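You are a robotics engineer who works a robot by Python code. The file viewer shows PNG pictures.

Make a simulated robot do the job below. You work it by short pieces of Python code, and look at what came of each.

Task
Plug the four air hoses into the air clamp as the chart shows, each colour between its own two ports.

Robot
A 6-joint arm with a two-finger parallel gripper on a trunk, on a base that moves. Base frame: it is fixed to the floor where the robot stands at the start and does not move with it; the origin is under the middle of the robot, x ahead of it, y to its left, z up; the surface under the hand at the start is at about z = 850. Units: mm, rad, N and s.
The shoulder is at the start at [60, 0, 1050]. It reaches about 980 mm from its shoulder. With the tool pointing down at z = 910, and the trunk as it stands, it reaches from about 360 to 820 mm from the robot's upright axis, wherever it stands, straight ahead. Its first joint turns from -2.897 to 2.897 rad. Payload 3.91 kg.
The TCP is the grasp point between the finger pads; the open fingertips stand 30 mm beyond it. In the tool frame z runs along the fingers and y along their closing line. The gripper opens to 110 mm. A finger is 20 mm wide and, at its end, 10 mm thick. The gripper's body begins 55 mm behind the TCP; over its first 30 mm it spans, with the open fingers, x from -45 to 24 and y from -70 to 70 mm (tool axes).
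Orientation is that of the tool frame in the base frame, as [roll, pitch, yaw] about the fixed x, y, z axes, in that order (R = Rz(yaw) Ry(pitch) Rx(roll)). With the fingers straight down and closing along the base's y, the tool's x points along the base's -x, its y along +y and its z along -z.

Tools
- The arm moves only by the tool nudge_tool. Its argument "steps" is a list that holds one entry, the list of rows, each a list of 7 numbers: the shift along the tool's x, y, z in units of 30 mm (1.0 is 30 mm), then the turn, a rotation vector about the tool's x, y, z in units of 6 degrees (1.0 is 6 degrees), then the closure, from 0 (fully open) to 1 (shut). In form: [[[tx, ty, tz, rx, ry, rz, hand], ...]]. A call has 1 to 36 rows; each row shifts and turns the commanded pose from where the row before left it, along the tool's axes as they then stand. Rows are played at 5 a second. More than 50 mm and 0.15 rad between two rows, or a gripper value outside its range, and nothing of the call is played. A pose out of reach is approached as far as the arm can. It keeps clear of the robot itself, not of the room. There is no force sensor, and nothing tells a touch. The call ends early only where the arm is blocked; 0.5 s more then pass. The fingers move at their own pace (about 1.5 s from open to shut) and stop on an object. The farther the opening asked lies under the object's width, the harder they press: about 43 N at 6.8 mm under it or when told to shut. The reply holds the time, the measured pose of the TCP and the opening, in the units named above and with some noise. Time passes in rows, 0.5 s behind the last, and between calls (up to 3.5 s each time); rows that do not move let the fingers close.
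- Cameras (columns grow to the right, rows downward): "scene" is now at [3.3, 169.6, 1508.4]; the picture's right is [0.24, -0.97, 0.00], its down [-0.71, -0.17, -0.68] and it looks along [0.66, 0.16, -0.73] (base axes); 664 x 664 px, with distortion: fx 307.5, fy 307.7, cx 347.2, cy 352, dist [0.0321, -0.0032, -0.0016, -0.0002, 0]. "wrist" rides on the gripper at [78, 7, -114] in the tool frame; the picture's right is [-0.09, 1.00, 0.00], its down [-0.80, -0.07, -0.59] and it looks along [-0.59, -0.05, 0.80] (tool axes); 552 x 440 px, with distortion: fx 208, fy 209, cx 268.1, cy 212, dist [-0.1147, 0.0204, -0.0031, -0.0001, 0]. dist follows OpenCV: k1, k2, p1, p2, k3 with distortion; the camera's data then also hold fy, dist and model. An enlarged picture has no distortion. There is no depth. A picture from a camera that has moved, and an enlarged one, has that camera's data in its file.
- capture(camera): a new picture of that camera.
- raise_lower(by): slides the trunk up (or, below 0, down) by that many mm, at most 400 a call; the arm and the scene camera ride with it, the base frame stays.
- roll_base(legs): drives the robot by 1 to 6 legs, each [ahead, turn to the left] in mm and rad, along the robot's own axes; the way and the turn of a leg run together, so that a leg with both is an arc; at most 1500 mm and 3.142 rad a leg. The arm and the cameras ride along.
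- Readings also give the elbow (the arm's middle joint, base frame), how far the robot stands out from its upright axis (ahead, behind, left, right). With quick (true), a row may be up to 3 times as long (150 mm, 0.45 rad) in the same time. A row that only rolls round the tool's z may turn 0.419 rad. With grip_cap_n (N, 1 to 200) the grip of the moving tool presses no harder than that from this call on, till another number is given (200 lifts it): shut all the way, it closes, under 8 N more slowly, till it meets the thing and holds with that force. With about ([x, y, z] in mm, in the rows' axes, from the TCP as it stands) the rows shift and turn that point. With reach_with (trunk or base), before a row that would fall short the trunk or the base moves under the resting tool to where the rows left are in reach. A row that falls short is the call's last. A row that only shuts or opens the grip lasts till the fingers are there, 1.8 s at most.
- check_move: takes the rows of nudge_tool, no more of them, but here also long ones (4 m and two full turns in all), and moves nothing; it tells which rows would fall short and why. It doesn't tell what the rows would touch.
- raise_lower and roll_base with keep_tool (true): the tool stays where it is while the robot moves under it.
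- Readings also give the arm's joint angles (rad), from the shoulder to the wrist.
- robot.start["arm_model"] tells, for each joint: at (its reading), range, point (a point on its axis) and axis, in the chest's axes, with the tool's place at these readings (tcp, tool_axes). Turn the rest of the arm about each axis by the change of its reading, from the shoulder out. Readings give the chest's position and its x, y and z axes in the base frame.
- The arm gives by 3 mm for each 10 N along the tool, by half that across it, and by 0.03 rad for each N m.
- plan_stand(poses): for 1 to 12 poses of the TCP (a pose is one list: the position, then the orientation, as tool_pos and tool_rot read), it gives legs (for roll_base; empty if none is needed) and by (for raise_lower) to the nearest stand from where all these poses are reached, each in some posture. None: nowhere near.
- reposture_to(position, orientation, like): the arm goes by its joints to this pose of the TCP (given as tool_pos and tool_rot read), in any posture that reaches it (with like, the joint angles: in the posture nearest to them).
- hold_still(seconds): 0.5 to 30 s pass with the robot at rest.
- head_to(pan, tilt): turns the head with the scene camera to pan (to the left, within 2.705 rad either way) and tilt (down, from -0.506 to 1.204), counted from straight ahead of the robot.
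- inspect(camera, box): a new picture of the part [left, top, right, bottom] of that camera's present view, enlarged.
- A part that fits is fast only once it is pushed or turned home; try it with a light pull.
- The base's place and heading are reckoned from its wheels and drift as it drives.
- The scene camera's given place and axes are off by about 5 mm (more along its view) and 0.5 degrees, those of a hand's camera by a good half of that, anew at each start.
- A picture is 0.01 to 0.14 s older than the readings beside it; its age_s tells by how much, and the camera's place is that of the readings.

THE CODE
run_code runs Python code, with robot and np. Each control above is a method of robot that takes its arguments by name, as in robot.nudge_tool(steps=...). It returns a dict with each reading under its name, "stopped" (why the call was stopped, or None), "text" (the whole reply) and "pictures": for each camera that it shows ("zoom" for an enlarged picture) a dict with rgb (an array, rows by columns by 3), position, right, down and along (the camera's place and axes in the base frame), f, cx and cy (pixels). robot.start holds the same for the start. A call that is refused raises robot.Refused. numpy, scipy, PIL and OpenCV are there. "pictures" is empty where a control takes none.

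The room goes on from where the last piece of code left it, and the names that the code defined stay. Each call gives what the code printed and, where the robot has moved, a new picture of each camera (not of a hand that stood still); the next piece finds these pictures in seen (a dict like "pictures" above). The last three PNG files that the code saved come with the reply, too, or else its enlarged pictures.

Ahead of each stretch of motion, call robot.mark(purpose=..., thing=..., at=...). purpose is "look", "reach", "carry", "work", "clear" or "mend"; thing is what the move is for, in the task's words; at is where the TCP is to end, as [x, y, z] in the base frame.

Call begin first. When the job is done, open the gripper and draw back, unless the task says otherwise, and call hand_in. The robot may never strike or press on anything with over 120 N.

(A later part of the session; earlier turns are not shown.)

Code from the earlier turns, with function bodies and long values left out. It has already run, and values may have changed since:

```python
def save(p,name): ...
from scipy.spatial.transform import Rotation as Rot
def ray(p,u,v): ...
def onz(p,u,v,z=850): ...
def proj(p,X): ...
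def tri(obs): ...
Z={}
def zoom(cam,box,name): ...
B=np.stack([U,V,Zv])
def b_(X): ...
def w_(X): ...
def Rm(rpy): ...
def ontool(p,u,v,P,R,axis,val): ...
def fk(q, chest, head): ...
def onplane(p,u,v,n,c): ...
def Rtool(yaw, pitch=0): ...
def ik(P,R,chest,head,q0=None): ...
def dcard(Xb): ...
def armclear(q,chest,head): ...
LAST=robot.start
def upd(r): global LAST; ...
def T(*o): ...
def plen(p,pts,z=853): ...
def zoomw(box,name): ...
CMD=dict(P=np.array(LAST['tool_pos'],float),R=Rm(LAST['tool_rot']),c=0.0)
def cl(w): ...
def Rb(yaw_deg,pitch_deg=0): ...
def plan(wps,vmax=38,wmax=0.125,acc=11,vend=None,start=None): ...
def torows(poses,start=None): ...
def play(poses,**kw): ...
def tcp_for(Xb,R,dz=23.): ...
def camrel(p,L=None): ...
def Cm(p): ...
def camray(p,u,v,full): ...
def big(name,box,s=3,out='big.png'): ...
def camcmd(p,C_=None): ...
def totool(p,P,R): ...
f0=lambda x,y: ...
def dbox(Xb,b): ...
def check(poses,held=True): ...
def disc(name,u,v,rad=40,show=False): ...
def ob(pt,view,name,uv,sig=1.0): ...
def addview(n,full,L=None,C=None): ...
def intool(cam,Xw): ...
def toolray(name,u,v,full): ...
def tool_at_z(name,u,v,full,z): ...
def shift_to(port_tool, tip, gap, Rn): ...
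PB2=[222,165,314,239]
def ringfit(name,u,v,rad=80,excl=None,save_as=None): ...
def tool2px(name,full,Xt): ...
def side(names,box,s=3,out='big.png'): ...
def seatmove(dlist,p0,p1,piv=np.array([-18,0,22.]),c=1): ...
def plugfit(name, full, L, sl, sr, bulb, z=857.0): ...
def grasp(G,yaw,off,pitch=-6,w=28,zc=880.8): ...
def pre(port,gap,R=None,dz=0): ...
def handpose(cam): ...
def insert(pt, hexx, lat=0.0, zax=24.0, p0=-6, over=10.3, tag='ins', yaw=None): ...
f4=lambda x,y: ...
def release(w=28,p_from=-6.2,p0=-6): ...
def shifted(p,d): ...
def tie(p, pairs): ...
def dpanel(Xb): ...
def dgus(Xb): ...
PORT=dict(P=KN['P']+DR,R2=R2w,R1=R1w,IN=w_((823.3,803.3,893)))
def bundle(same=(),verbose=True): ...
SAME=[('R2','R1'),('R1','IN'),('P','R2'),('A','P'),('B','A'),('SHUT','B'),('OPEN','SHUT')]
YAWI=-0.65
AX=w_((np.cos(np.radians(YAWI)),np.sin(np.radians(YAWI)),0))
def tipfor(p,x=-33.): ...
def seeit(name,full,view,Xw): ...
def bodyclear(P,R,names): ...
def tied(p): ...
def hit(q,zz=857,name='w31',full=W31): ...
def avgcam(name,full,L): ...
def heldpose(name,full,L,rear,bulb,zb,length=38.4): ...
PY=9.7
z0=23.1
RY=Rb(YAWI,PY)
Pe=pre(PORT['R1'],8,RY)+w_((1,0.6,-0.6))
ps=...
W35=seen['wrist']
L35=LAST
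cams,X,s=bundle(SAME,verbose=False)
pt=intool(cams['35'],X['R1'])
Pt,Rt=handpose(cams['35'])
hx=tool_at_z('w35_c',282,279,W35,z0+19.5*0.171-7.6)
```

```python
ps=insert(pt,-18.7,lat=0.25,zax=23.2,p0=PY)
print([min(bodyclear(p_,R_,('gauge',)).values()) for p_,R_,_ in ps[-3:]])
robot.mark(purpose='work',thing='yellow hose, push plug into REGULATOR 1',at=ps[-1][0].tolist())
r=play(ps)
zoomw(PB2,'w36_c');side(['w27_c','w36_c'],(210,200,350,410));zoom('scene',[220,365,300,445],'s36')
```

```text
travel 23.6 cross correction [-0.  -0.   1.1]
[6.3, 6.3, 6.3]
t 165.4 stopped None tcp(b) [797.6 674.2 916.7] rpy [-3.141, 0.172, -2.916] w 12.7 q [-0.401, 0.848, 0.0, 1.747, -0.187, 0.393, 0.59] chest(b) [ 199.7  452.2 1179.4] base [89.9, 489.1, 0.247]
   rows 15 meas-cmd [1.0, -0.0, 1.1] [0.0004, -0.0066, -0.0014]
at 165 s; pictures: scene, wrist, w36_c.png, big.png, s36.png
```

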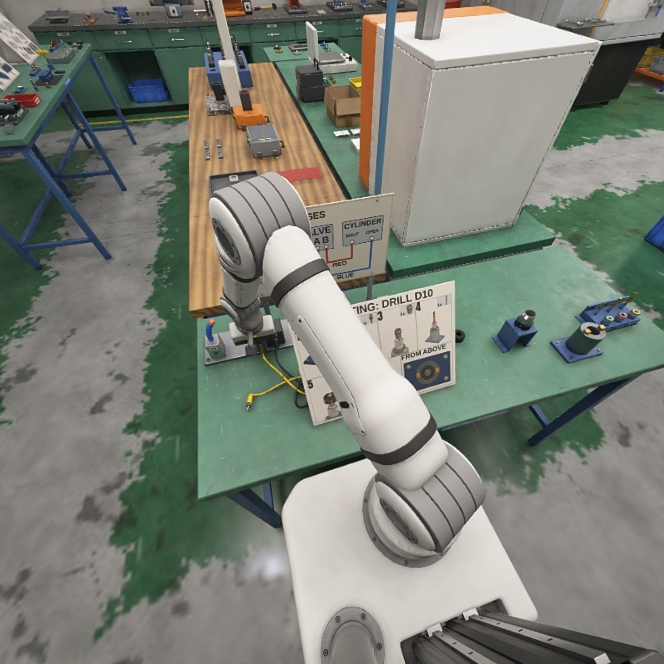

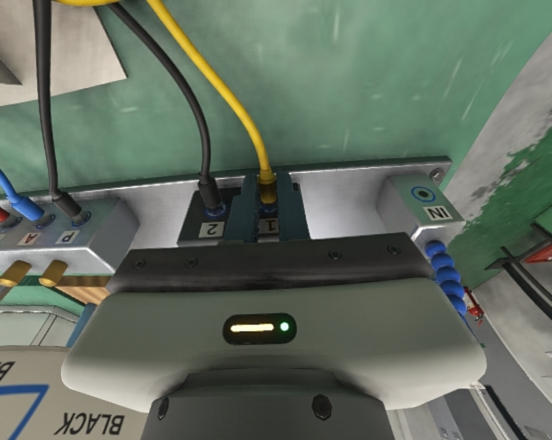

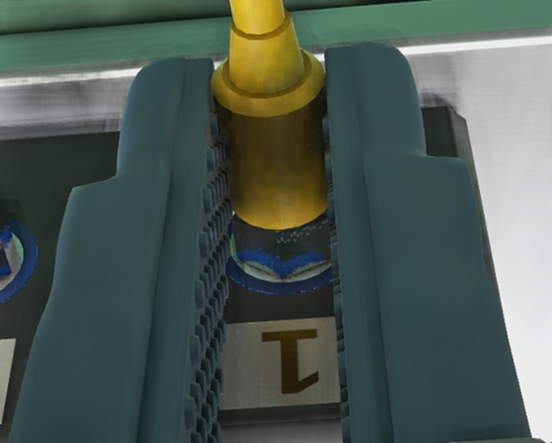

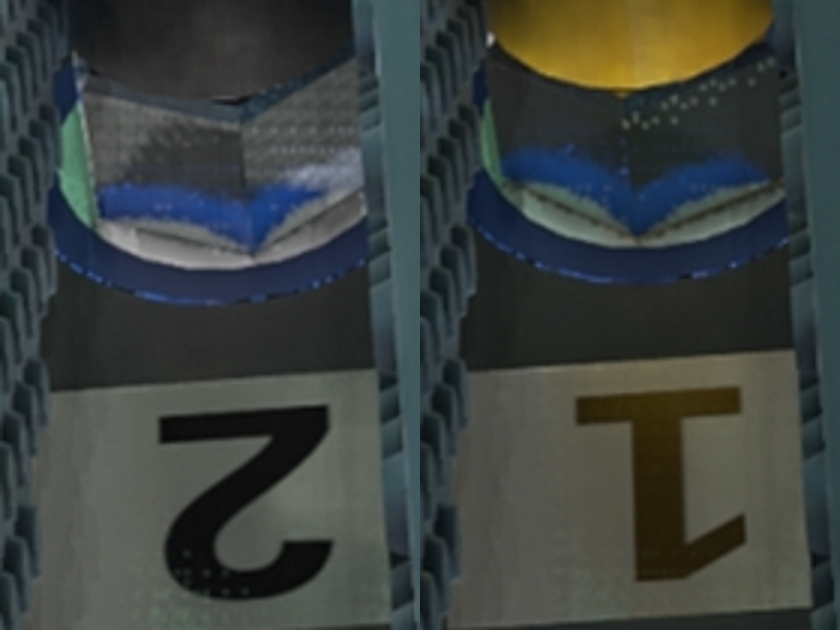

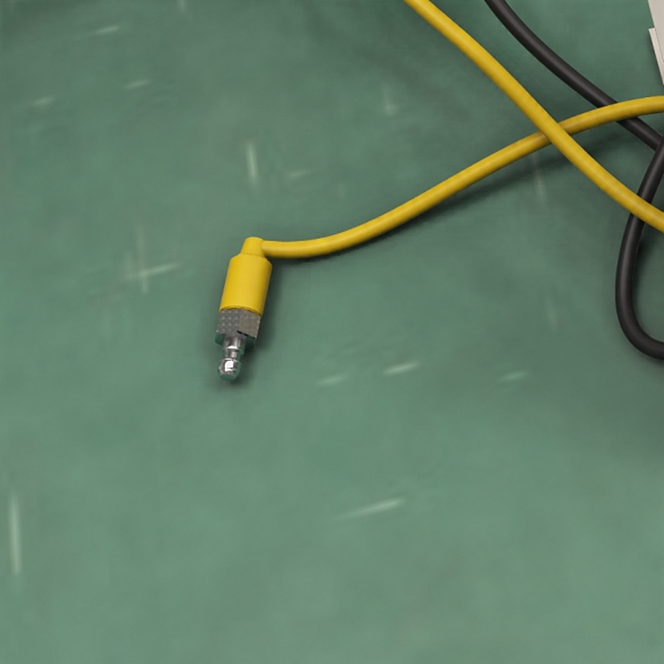

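```python
s36=tied(Z['s36']);t=b_(onz(s36,229,369,857));rr=b_(onz(s36,250,264,857));d=t-rr;yaw=np.degrees(np.arctan2(d[1],d[0]));print(t,rr,np.linalg.norm(d),yaw)
G=rr+d/np.linalg.norm(d)*9.2+np.array([1,1,0]);Rg=Rb(yaw,14)
ps,st=release(p_from=PY-0.2,p0=PY)
b0=b_(st['P'])
ps2=plan([(w_((b0[0]-4,b0[1],943)),st['R'],cl(28)),(w_((755,715,962)),Rb(25,9),cl(28)),(w_((690,755,955)),Rb(90,6),cl(28)),(tcp_for(G+[0,0,42],Rg,24),Rg,cl(28))],start=st,vmax=40)
o=check(ps2,held=False);print([min(bodyclear(p_,R_,('gauge','noz1','noz2','noz3')).values()) for p_,R_,_ in ps2])
q=np.array(LAST['joint angles']);ch=np.array(LAST['chest position'])
for p_,R_,_ in ps2+[(tcp_for(G,Rg,24),Rg,0)]:
    q,e=ik(p_,R_,ch,0.247,q);print(q.round(2).tolist(),end=' ')
print(robot.check_move(steps=[torows(ps+ps2)])['text'])
```

```text
[630.  739.2 857. ] [667.3 728.5 857. ] 38.81640310177638 163.8809213549789
n 28 ik 0.0 | card: forearm axis 110 cam 55 body 86 | fixture: body 13 fingers/plug 7 wrist axis-chart 128 | joint margin 0.43 q end [-0.52, 0.81, 0.0, 1.84, 0.28, 0.68, -2.57]
[13.1, 30.2, 33.3, 39.4, 52.7, 55.6, 58.7, 65.2, 67.1, 61.3, 58.6, 60.5, 66.3, 73.8, 81.5, 87.3, 89.7, 90.2, 90.3, 91.2, 92.4, 94.8, 98.3, 101.0, 104.0, 106.6, 108.4, 109.1]
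[-0.4, 0.84, 0.0, 1.74, -0.18, 0.41, 0.58] [-0.4, 0.8, 0.0, 1.76, -0.17, 0.43, 0.57] [-0.41, 0.78, 0.0, 1.78, -0.14, 0.43, 0.48] [-0.43, 0.75, 0.0, 1.8, -0.1, 0.43, 0.35] [-0.46, 0.74, 0.0, 1.82, -0.07, 0.43, 0.23] [-0.48, 0.73, 0.0, 1.83, -0.03, 0.42, 0.09] [-0.49, 0.72, 0.0, 1.85, 0.01, 0.42, -0.05] [-0.5, 0.72, 0.0, 1.86, 0.04, 0.42, -0.18] [-0.51, 0.71, 0.0, 1.87, 0.07, 0.42, -0.32] [-0.53, 0.71, 0.0, 1.87, 0.1, 0.43, -0.45] [-0.54, 0.71, 0.0, 1.88, 0.12, 0.44, -0.58] [-0.55, 0.71, 0.0, 1.88, 0.15, 0.45, -0.71] [-0.55, 0.71, 0.0, 1.88, 0.16, 0.46, -0.84] [-0.56, 0.71, 0.0, 1.89, 0.18, 0.47, -0.97] [-0.57, 0.71, 0.0, 1.89, 0.18, 0.48, -1.09] [-0.56, 0.72, 0.0, 1.89, 0.2, 0.5, -1.23] [-0.56, 0.72, 0.0, 1.89, 0.24, 0.51, -1.38] [-0.56, 0.73, 0.0, 1.89, 0.27, 0.53, -1.53] [-0.55, 0.73, 0.0, 1.88, 0.29, 0.54, -1.67] [-0.55, 0.74, 0.0, 1.88, 0.31, 0.56, -1.81] [-0.54, 0.75, 0.0, 1.88, 0.32, 0.58, -1.94] [-0.54, 0.76, 0.0, 1.87, 0.32, 0.6, -2.07] [-0.53, 0.77, 0.0, 1.86, 0.32, 0.62, -2.19] [-0.53, 0.78, 0.0, 1.86, 0.31, 0.64, -2.31] [-0.52, 0.79, 0.0, 1.85, 0.3, 0.66, -2.42] [-0.52, 0.8, 0.0, 1.84, 0.29, 0.67, -2.5] [-0.52, 0.81, 0.0, 1.84, 0.28, 0.68, -2.55] [-0.52, 0.81, 0.0, 1.84, 0.28, 0.68, -2.57] [-0.52, 0.9, 0.0, 1.82, 0.31, 0.62, -2.6] every row is in reach
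at 165 s; pictures: scene, wrist
```

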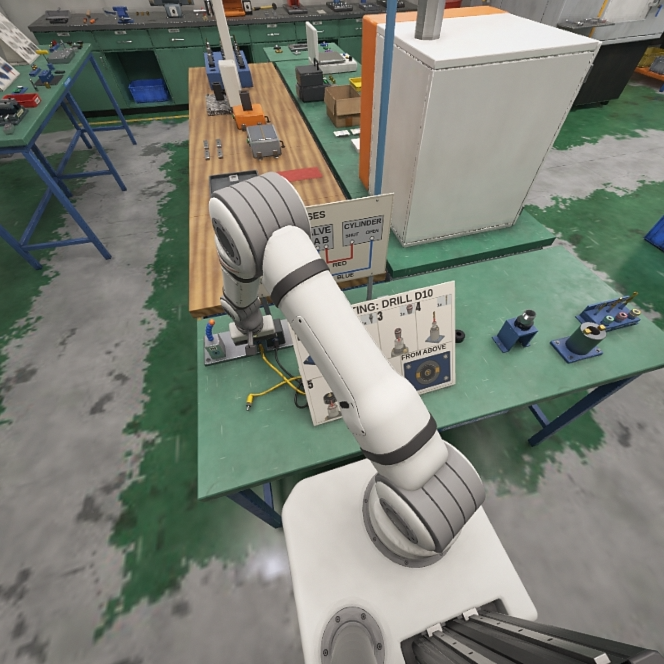

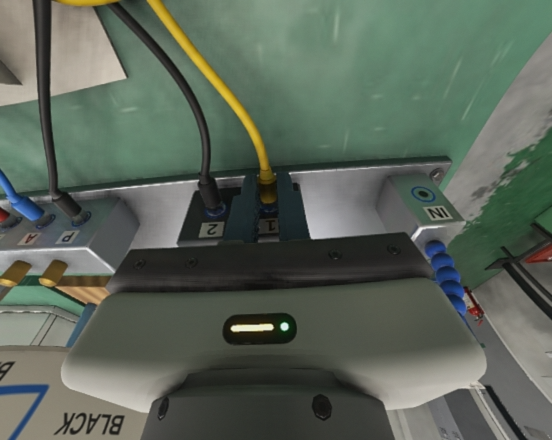

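```python
Rg=Rb(yaw,15)
ps2=plan([(w_((b0[0]-4,b0[1],943)),st['R'],cl(28)),(w_((755,715,962)),Rb(25,9),cl(28)),(w_((690,755,955)),Rb(90,6),cl(28)),(tcp_for(G+[0,0,42],Rg,24),Rg,cl(28))],start=st,vmax=42,wmax=0.138)
robot.mark(purpose='clear',thing='yellow hose, first plug',at=w_((755,715,962)).tolist())
r=play(ps)
robot.mark(purpose='reach',thing='yellow hose, second plug',at=tcp_for(G,Rg,24).tolist())
r=play(ps2)
zoomw([222,122,314,196],'w37')
```

```text
t 166.7 stopped None tcp(b) [798.  672.9 918.4] rpy [-3.141, 0.174, -2.916] w 28.4 q [-0.401, 0.85, 0.0, 1.744, -0.185, 0.394, 0.586] chest(b) [ 198.5  451.1 1179.8] base [89.8, 489.1, 0.247]
   rows 2 meas-cmd [-1.0, -1.3, 2.9] [0.0003, -0.0047, -0.0014]
t 172.2 stopped None tcp(b) [665.  730.9 923.8] rpy [3.141, 0.256, -0.049] w 28.4 q [-0.511, 0.808, 0.0, 1.833, 0.29, 0.7, -2.573] chest(b) [ 198.6  451.2 1179.7] base [89.8, 489.1, 0.247]
   rows 26 meas-cmd [-0.4, 0.6, 1.6] [0.0002, 0.0058, 0.0031]
at 172 s; pictures: scene, wrist, w37.png
```

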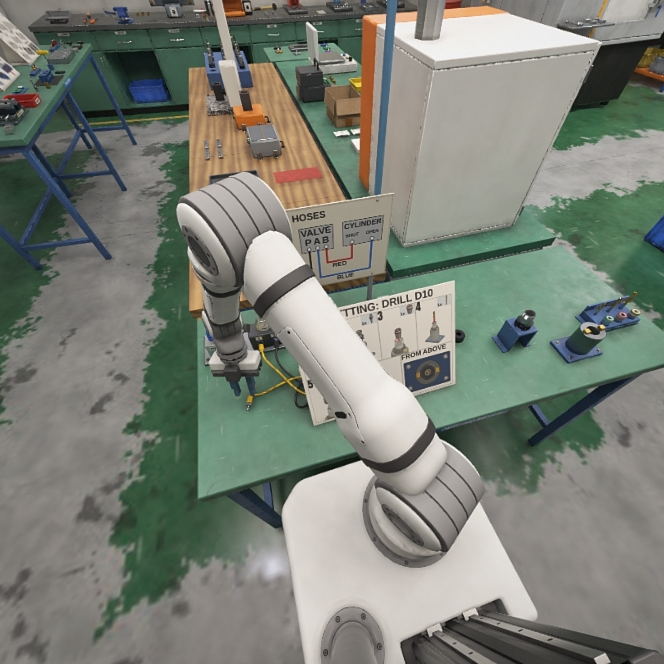

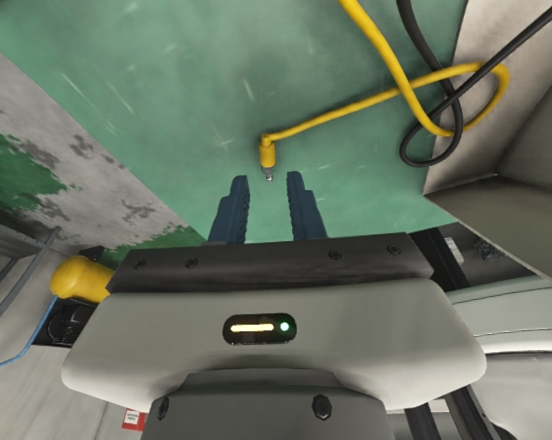

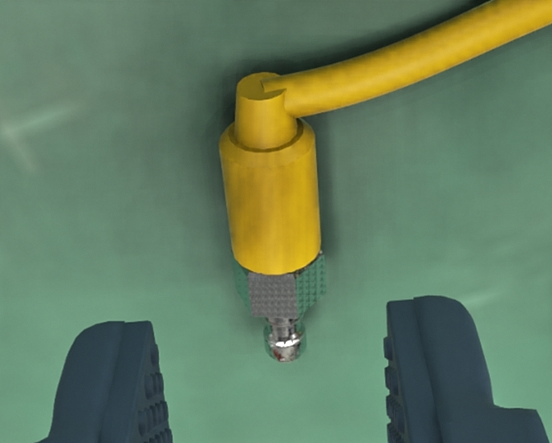

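```python
W37=seen['wrist'];L37=LAST
G,yaw,off=plugfit('w37',W37,LAST,(220,146),(316,137),(285,341))
c37=avgcam('w37',W37,L37)
bb,e1=T((c37,285,341),(s36,229,369));rr,e2=T((c37,268,141.5),(s36,250,264));d=bb-rr;print(bb,e1,rr,e2,np.linalg.norm(d),'pitch',np.degrees(np.arcsin(d[2]/np.linalg.norm(d))))
r=grasp(G,yaw,off,pitch=15,zc=881.6)
zoomw(PB2,'y1_grip')
W38=robot.capture(camera='wrist')['pictures']['wrist'];L38=LAST
```

```text
sleeve width 14.09 (14.2) length 38.89 (38.8) grasp [658.3 732.5 857. ] yaw 162.8 hand is off its command by [-0.5  1.   1.3]
[630.1 740.2 857.1] [1.0, 1.0] [667.3 729.1 857.2] [0.6, 0.6] 38.76229948553493 pitch -0.15712218207383513
n 5 ik 0.0 | card: forearm axis 118 cam 151 body 87 | fixture: body 103 fingers/plug 128 wrist axis-chart 187 | joint margin 0.40 q end [-0.51, 0.9, 0.0, 1.81, 0.32, 0.64, -2.6]
t 174.2 stopped None tcp(b) [664.7 729.7 880.7] rpy [3.141, 0.256, -0.064] w 12.4 q [-0.51, 0.897, 0.0, 1.812, 0.319, 0.634, -2.597] chest(b) [ 198.4  451.1 1179.7] base [89.8, 489.1, 0.247]
   rows 7 meas-cmd [0.1, -0.1, 0.4] [-0.0006, 0.0058, 0.0]
at 174 s; pictures: scene, wrist, y1_grip.png
```

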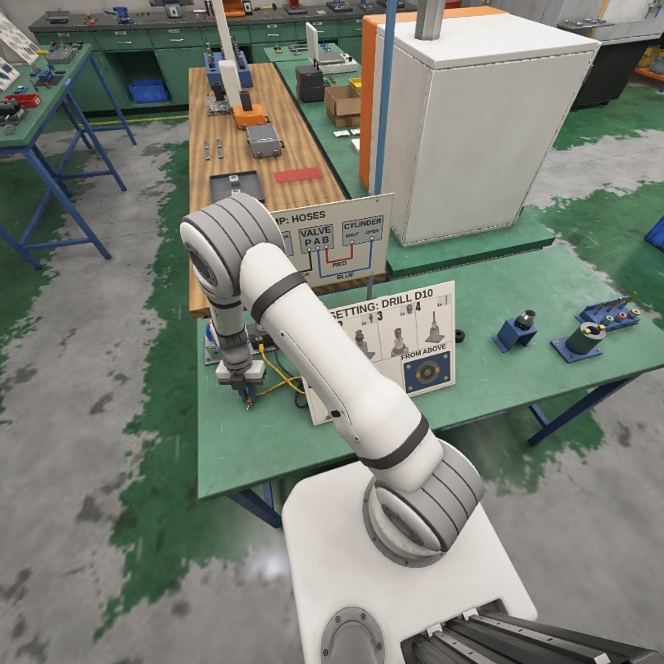

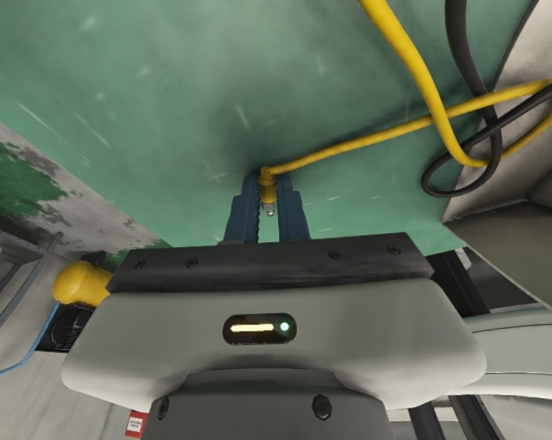

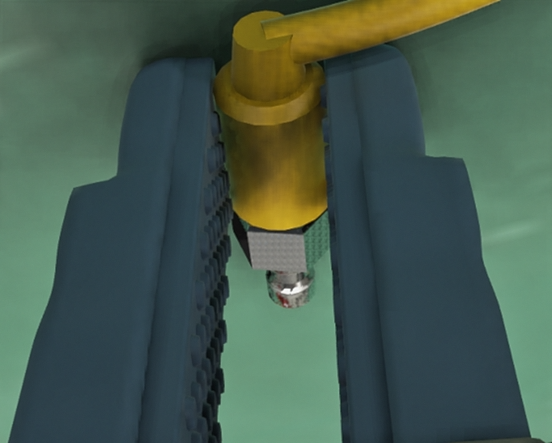

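```python
pz,z0,bt=heldpose('y1_grip',W38,L38,(268.5,83),(290.5,287),857.0)
PORT['IN']=X['IN'].copy()
PY=14.0;z0=float(np.clip(bt[2]+bt[0]*np.tan(np.radians(PY)),23.5,25.5));print('z0',z0)
RY=Rb(YAWI,PY);TIP=np.array([-32.3,0.0,z0+32.3*np.tan(np.radians(PY))]);Pe=pre(PORT['IN'],8,RY)+w_((1.5,0.6,-0.3))
b0=b_(CMD['P'])
ps=plan([(w_((b0[0]+2,b0[1]+5,903)),Rb(152,14),1),(w_((690,770,920)),Rb(90,11),1),(w_((735,798,920)),Rb(25,13),1),(w_((760,803,916)),Rb(3,14),1),(Pe,RY,1)],vmax=34,wmax=0.135,acc=7)
o=check(ps);print(b_(Pe),[min(bodyclear(p_,R_,('gauge','noz1','noz2','noz3')).values()) for p_,R_,_ in ps[-10:]]);print(robot.check_move(steps=[torows(ps)])['text'])
robot.mark(purpose='carry',thing='yellow hose, second plug to NOZZLE IN',at=Pe.tolist())
if o[:,2].min()>14 and o[:,5].min()>4 and o[:,1].min()>66 and o[:,4].min()>10:
    r=play(ps);zoomw(PB2,'w39_c');zoom('scene',[190,330,320,460],'s39')
```

```text
rear [ 6.5 -0.  25.9] bulb [-31.1  -0.2  33.4] pitch 11.2 z at x=0 27.2
z0 25.5
n 26 ik 0.0 | card: forearm axis 118 cam 71 body 88 | fixture: body 33 fingers/plug 9 wrist axis-chart 188 | joint margin 0.42 q end [-0.64, 0.91, 0.0, 1.61, -0.35, 0.45, 0.96]
[774.3 804.3 916.6] [54.7, 51.6, 49.7, 49.2, 50.3, 51.4, 49.3, 45.1, 37.1, 32.8]
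every row is in reach
t 179.8 stopped None tcp(b) [774.6 803.4 918.7] rpy [-3.14, 0.247, -2.913] w 12.4 q [-0.635, 0.906, 0.0, 1.618, -0.356, 0.447, 0.963] chest(b) [ 198.6  451.  1179.7] base [89.8, 489.1, 0.247]
   rows 26 meas-cmd [0.3, -0.8, 2.1] [0.0005, -0.0027, -0.0043]
at 180 s; pictures: scene, wrist, w39_c.png, s39.png
```

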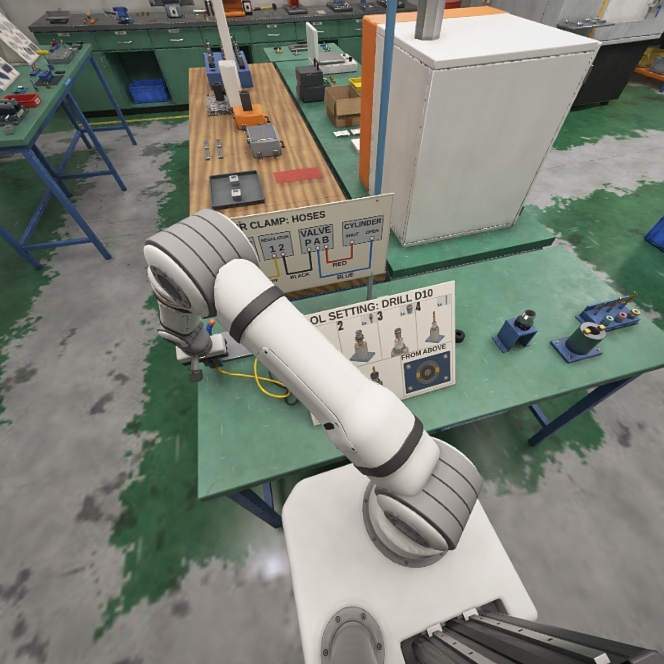

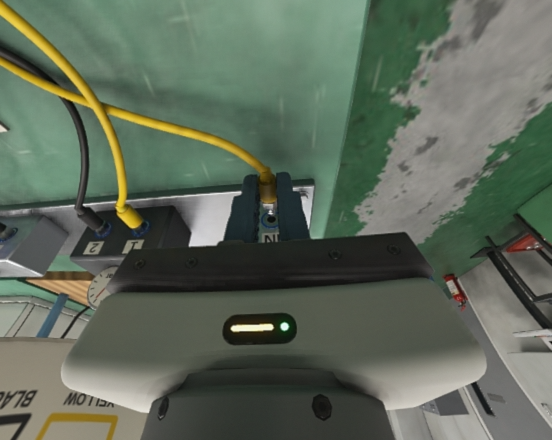

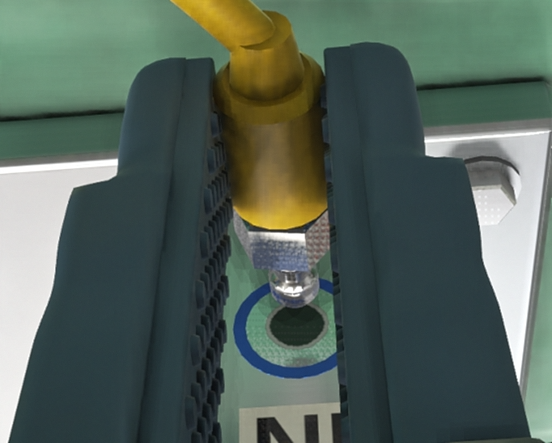

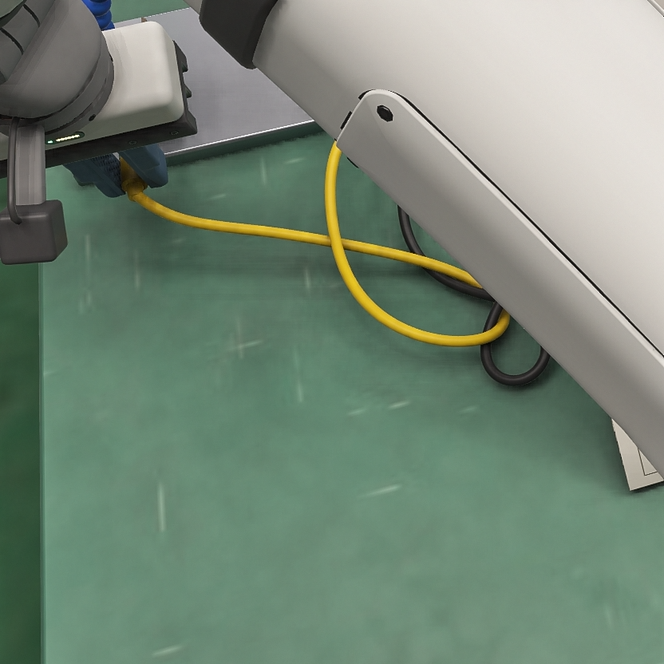

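```python
W39=seen['wrist'];L39=LAST
zoomw([70,190,162,264],'w39_reg');zoomw([0,95,92,169],'w39_foot');zoomw([270,160,362,234],'w39_corner')
```

```text
at 180 s; pictures: w39_reg.png, w39_foot.png, w39_corner.png
```

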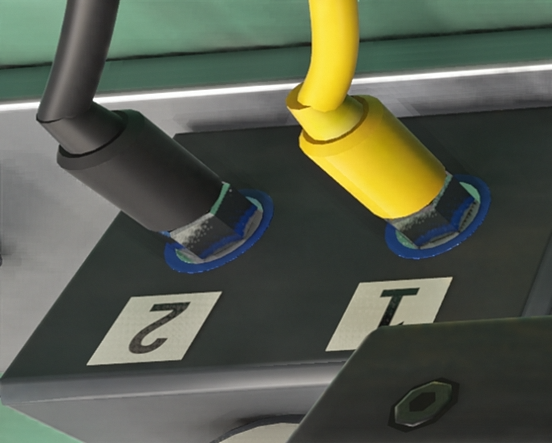

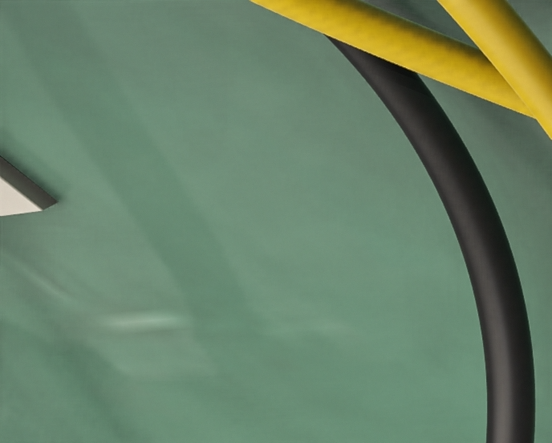

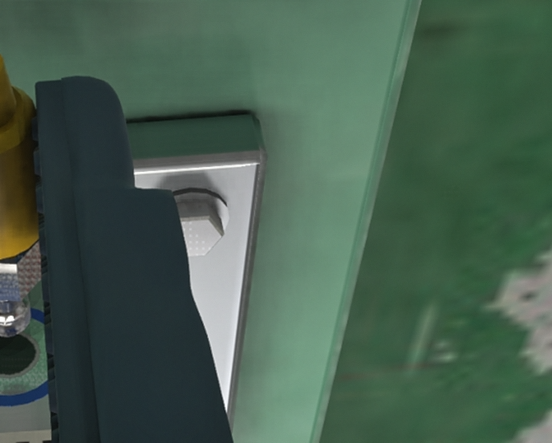

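```python
addview('39',W39,L39)
ob('IN','39','w39_c',disc('w39_c',298,328,show=True),0.7)
ob('footL','39','w39_foot',(43,210),1.2);ob('R1','39','w39_reg',(436.5,215),1.5);ob('R2','39','w39_reg',(217,229),1.5)
ob('pcL','39','w39_corner',(260,162),2);ob('pcL','35','w35_IN',(414,98),2);ob('pcL','26','w26_IN',(305,276),1.5)
cams,X,s=bundle(SAME,verbose=False)
z0=25.1
pt=intool(cams['39'],X['IN']);print('IN in tool',pt.round(2),'axis z there',z0-pt[0]*np.tan(np.radians(PY)))
Pt,Rt=handpose(cams['39']);print(B@(Pt-CMD['P']),Rot.from_matrix(CMD['R'].T@Rt).as_rotvec().round(4).tolist())
hx=[tool_at_z('w39_c',*q,W39,z0+20.5*0.249-6.7/0.97+dz) for q,dz in(((252,268),0.5),((307,271),-0.5))];print('bulb',tool_at_z('w39_c',293,286,W39,32.7).round(2),'hex front top',np.round(hx,2))
side(['y1_grip','w39_c'],(190,30,370,390),2)
```

```text
w39_c [[296.6, 324.7, 52.5, 38.9], [296.6, 324.8, 53.0, 39.4], [296.6, 324.7, 53.4, 39.9]]
cost 44.8 n 103 mount [ 0.2  0.   0.7  0.6 -0.6  0.4] stand [-0.6 -0.2  0.4 -0.1 -0.   4.9]
IN in tool [-40.1   0.   35.5] axis z there 35.09317213168609
[-0.  -0.6  1.2] [0.0012, -0.002, -0.0015]
bulb [-30.5   0.2  32.7] hex front top [[-20.3  -4.7  23.8]
 [-20.7   2.8  22.8]]
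at 180 s; pictures: big.png
```

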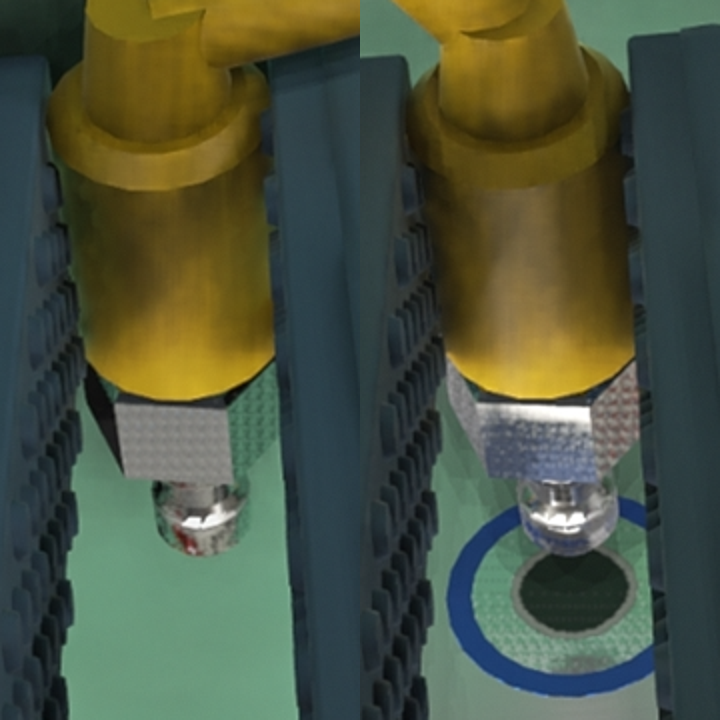

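```python
ps=insert(pt,-19.0,lat=0.15,zax=25.1,p0=PY)
Ps,Rs,_=ps[-1];print(bodyclear(Ps+AX*2.5,Rs,('noz1','noz2','noz3')))
robot.mark(purpose='work',thing='yellow hose, push plug into NOZZLE IN',at=ps[-1][0].tolist())
if min(bodyclear(Ps+AX*2.5,Rs,('noz1','noz2','noz3')).values())>4:
    r=play(ps)
    zoomw(PB2,'w40_c');side(['w36_c','w40_c'],(210,200,350,410))
```

```text
travel 22.2 cross correction [-0.  -0.1 -0.4]
{'noz1': 14.4, 'noz2': 10.8, 'noz3': 11.0}
t 182.9 stopped None tcp(b) [796.2 803.1 917.5] rpy [3.136, 0.25, -2.92] w 12.4 q [-0.613, 0.934, 0.0, 1.555, -0.325, 0.468, 0.915] chest(b) [ 200.1  451.8 1181. ] base [89.9, 489.1, 0.247]
   rows 15 meas-cmd [2.0, -0.8, 1.2] [-0.005, -0.0096, 0.0025]
at 183 s; pictures: scene, wrist, w40_c.png, big.png
```

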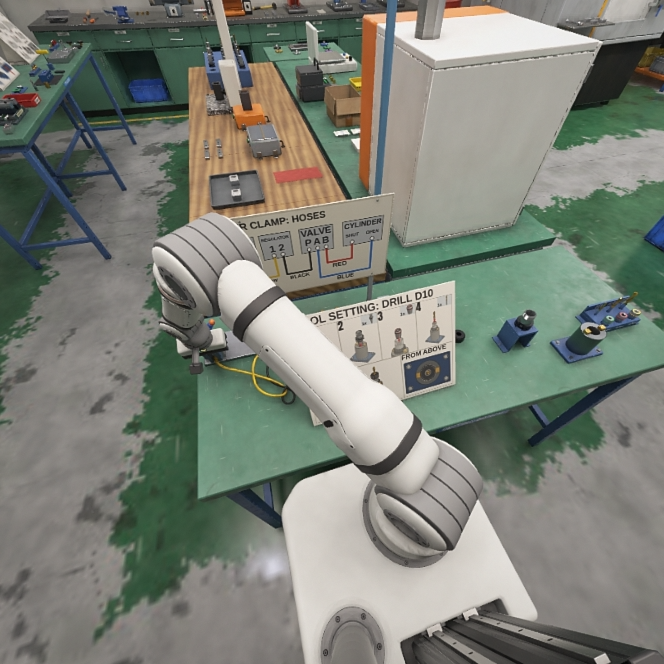

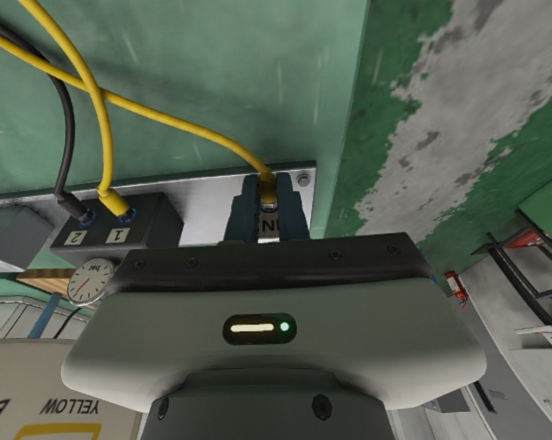

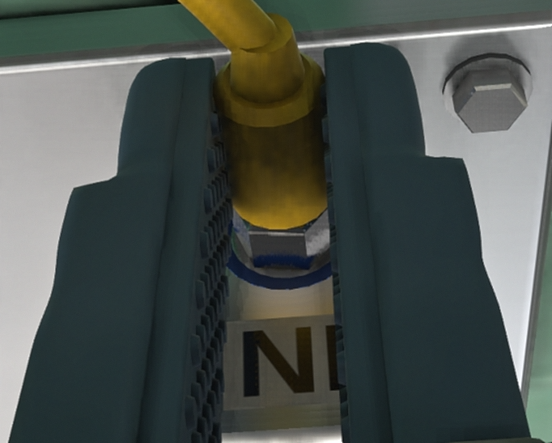

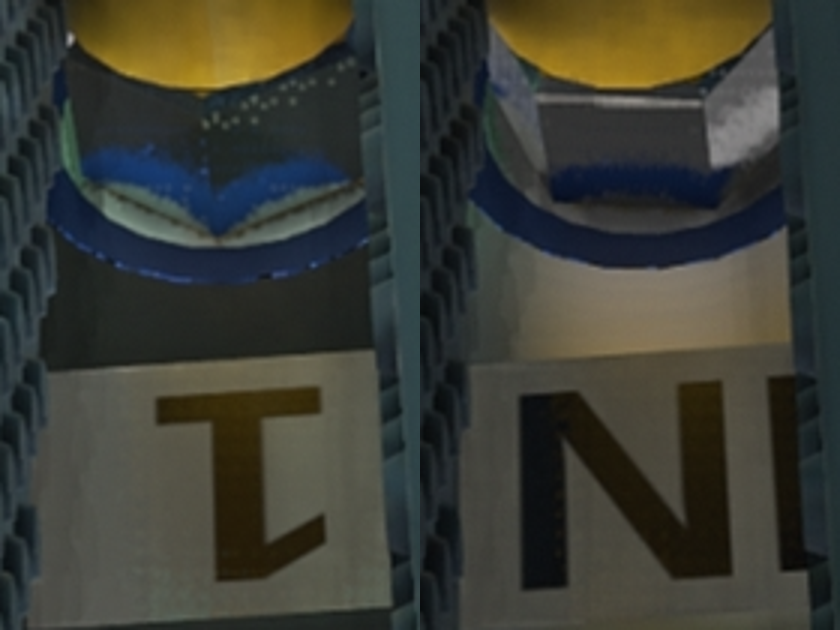

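```python
ps,st=release(p_from=PY-0.2,p0=PY)
b0=b_(st['P'])
ps2=plan([(w_((b0[0]-8,b0[1],945)),st['R'],cl(30)),(w_((750,790,1020)),Rb(0,10),cl(70)),(w_((700,730,1190)),Rb(0,0),0.0)],start=st,vmax=40)
ps2=[(p_,R_,c_) for p_,R_,c_ in ps2]+[(ps2[-1][0],ps2[-1][1],0.0)]
o=check(ps2,held=False);print([min(bodyclear(p_,R_,('gauge','noz1','noz2','noz3')).values()) for p_,R_,_ in ps2[:6]])
robot.mark(purpose='clear',thing='yellow hose, second plug',at=ps2[-1][0].tolist())
r=play(ps+ps2)
zoomw([170,90,330,210],'f1');zoomw([10,90,190,215],'f2');zoom('scene',[190,305,320,435],'f3')
```

```text
n 12 ik 0.0 | card: forearm axis 203 cam 198 body 92 | fixture: body 12 fingers/plug 12 wrist axis-chart 171 | joint margin 0.83 q end [-0.55, 0.37, 0.0, 1.71, -0.0, 1.06, 0.56]
[11.9, 16.9, 38.4, 73.4, 109.2, 144.7]
t 186.5 stopped None tcp(b) [ 699.   731.5 1193.3] rpy [-3.138, 0.005, -2.905] w 108.2 q [-0.555, 0.358, 0.0, 1.709, -0.005, 1.072, 0.569] chest(b) [ 197.5  452.8 1180.5] base [89.8, 489.1, 0.247]
   rows 14 meas-cmd [-1.0, 1.5, 3.3] [0.0036, -0.005, -0.0011]
at 187 s; pictures: scene, wrist, f1.png, f2.png, f3.png
```

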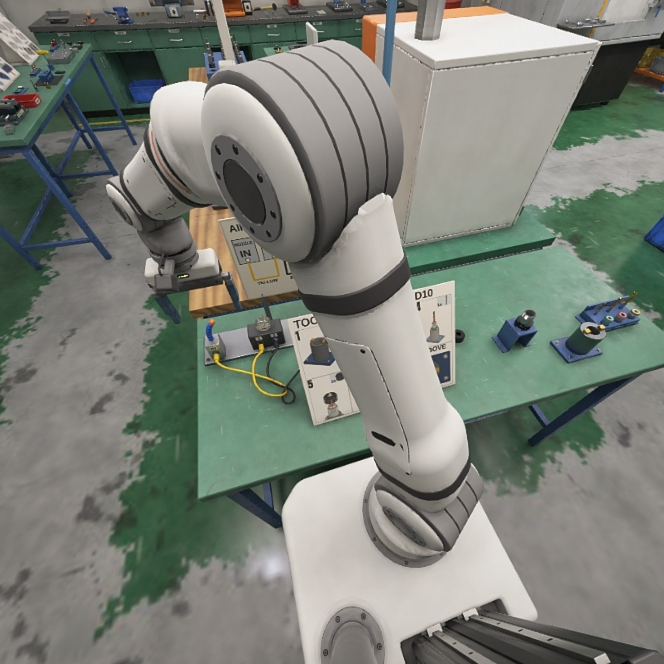

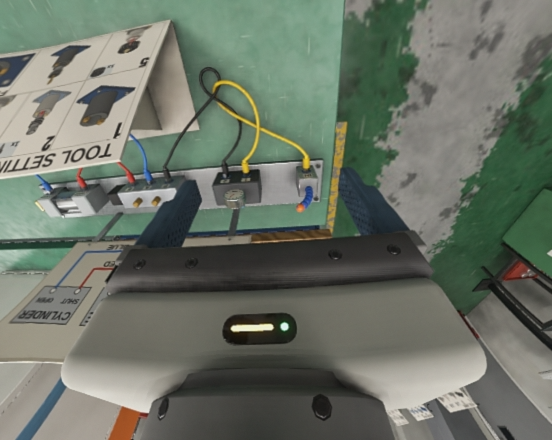

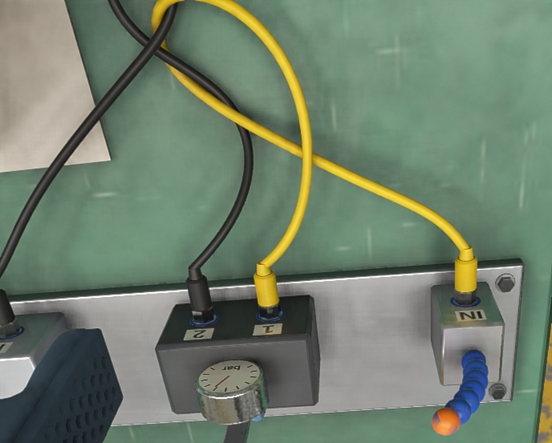

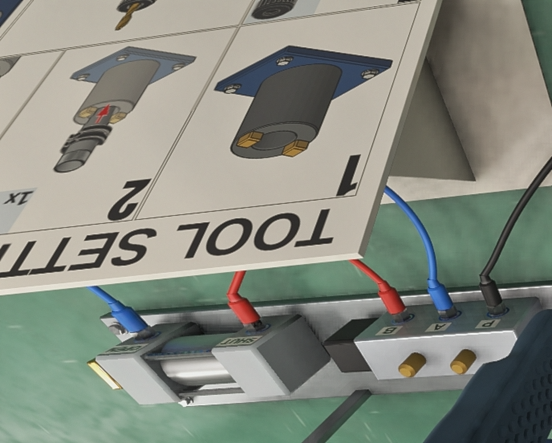

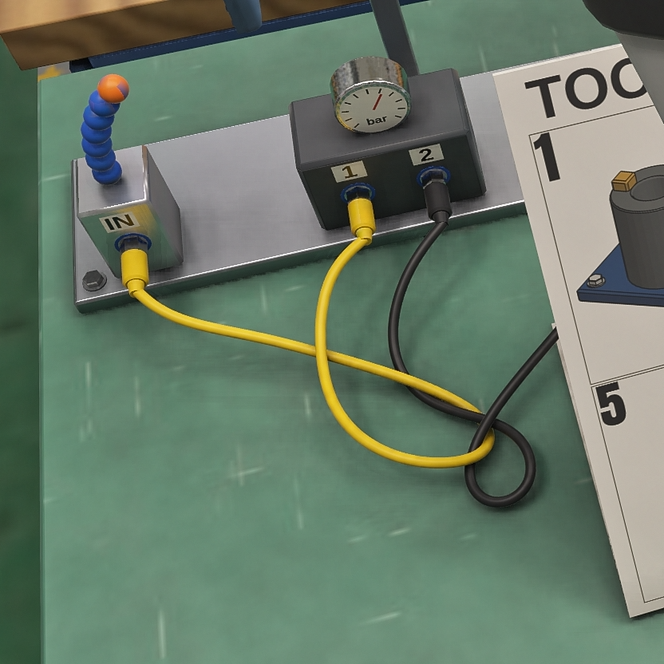

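```python
zoomw([25,165,105,225],'f4');zoom('scene',[440,270,650,390],'f5');zoomw([105,155,185,215],'f6')
```

```text
at 187 s; pictures: f4.png, f5.png, f6.png
```

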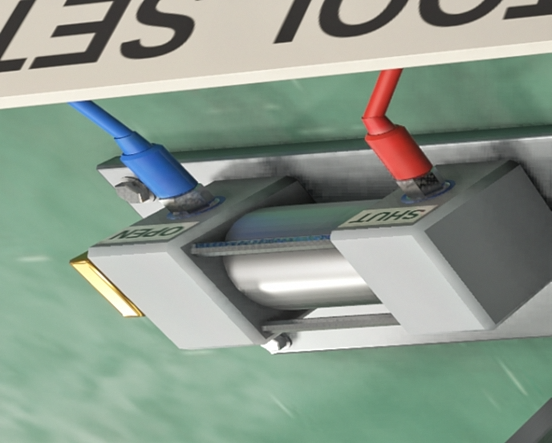

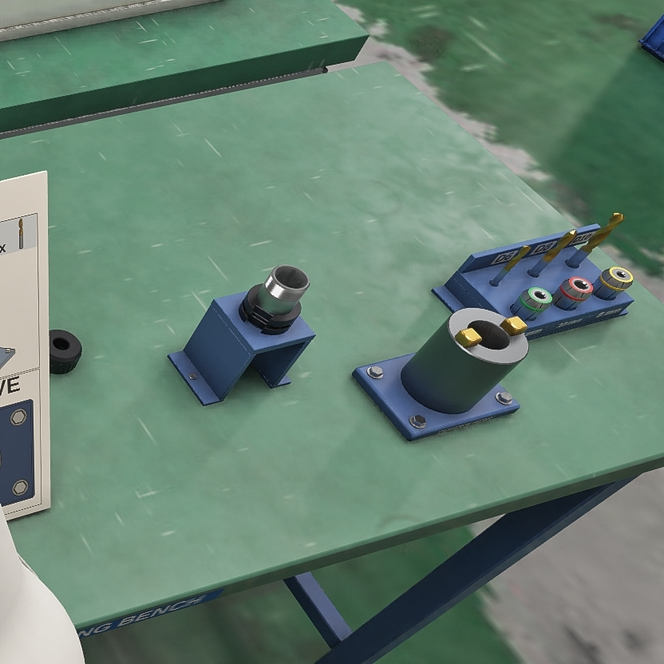

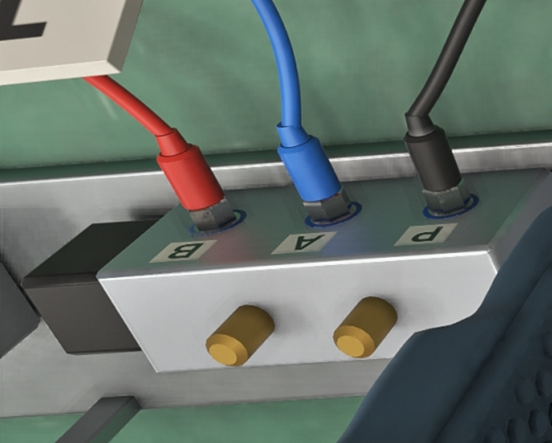

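Request:
hand_in()

```text
Handed in.
```

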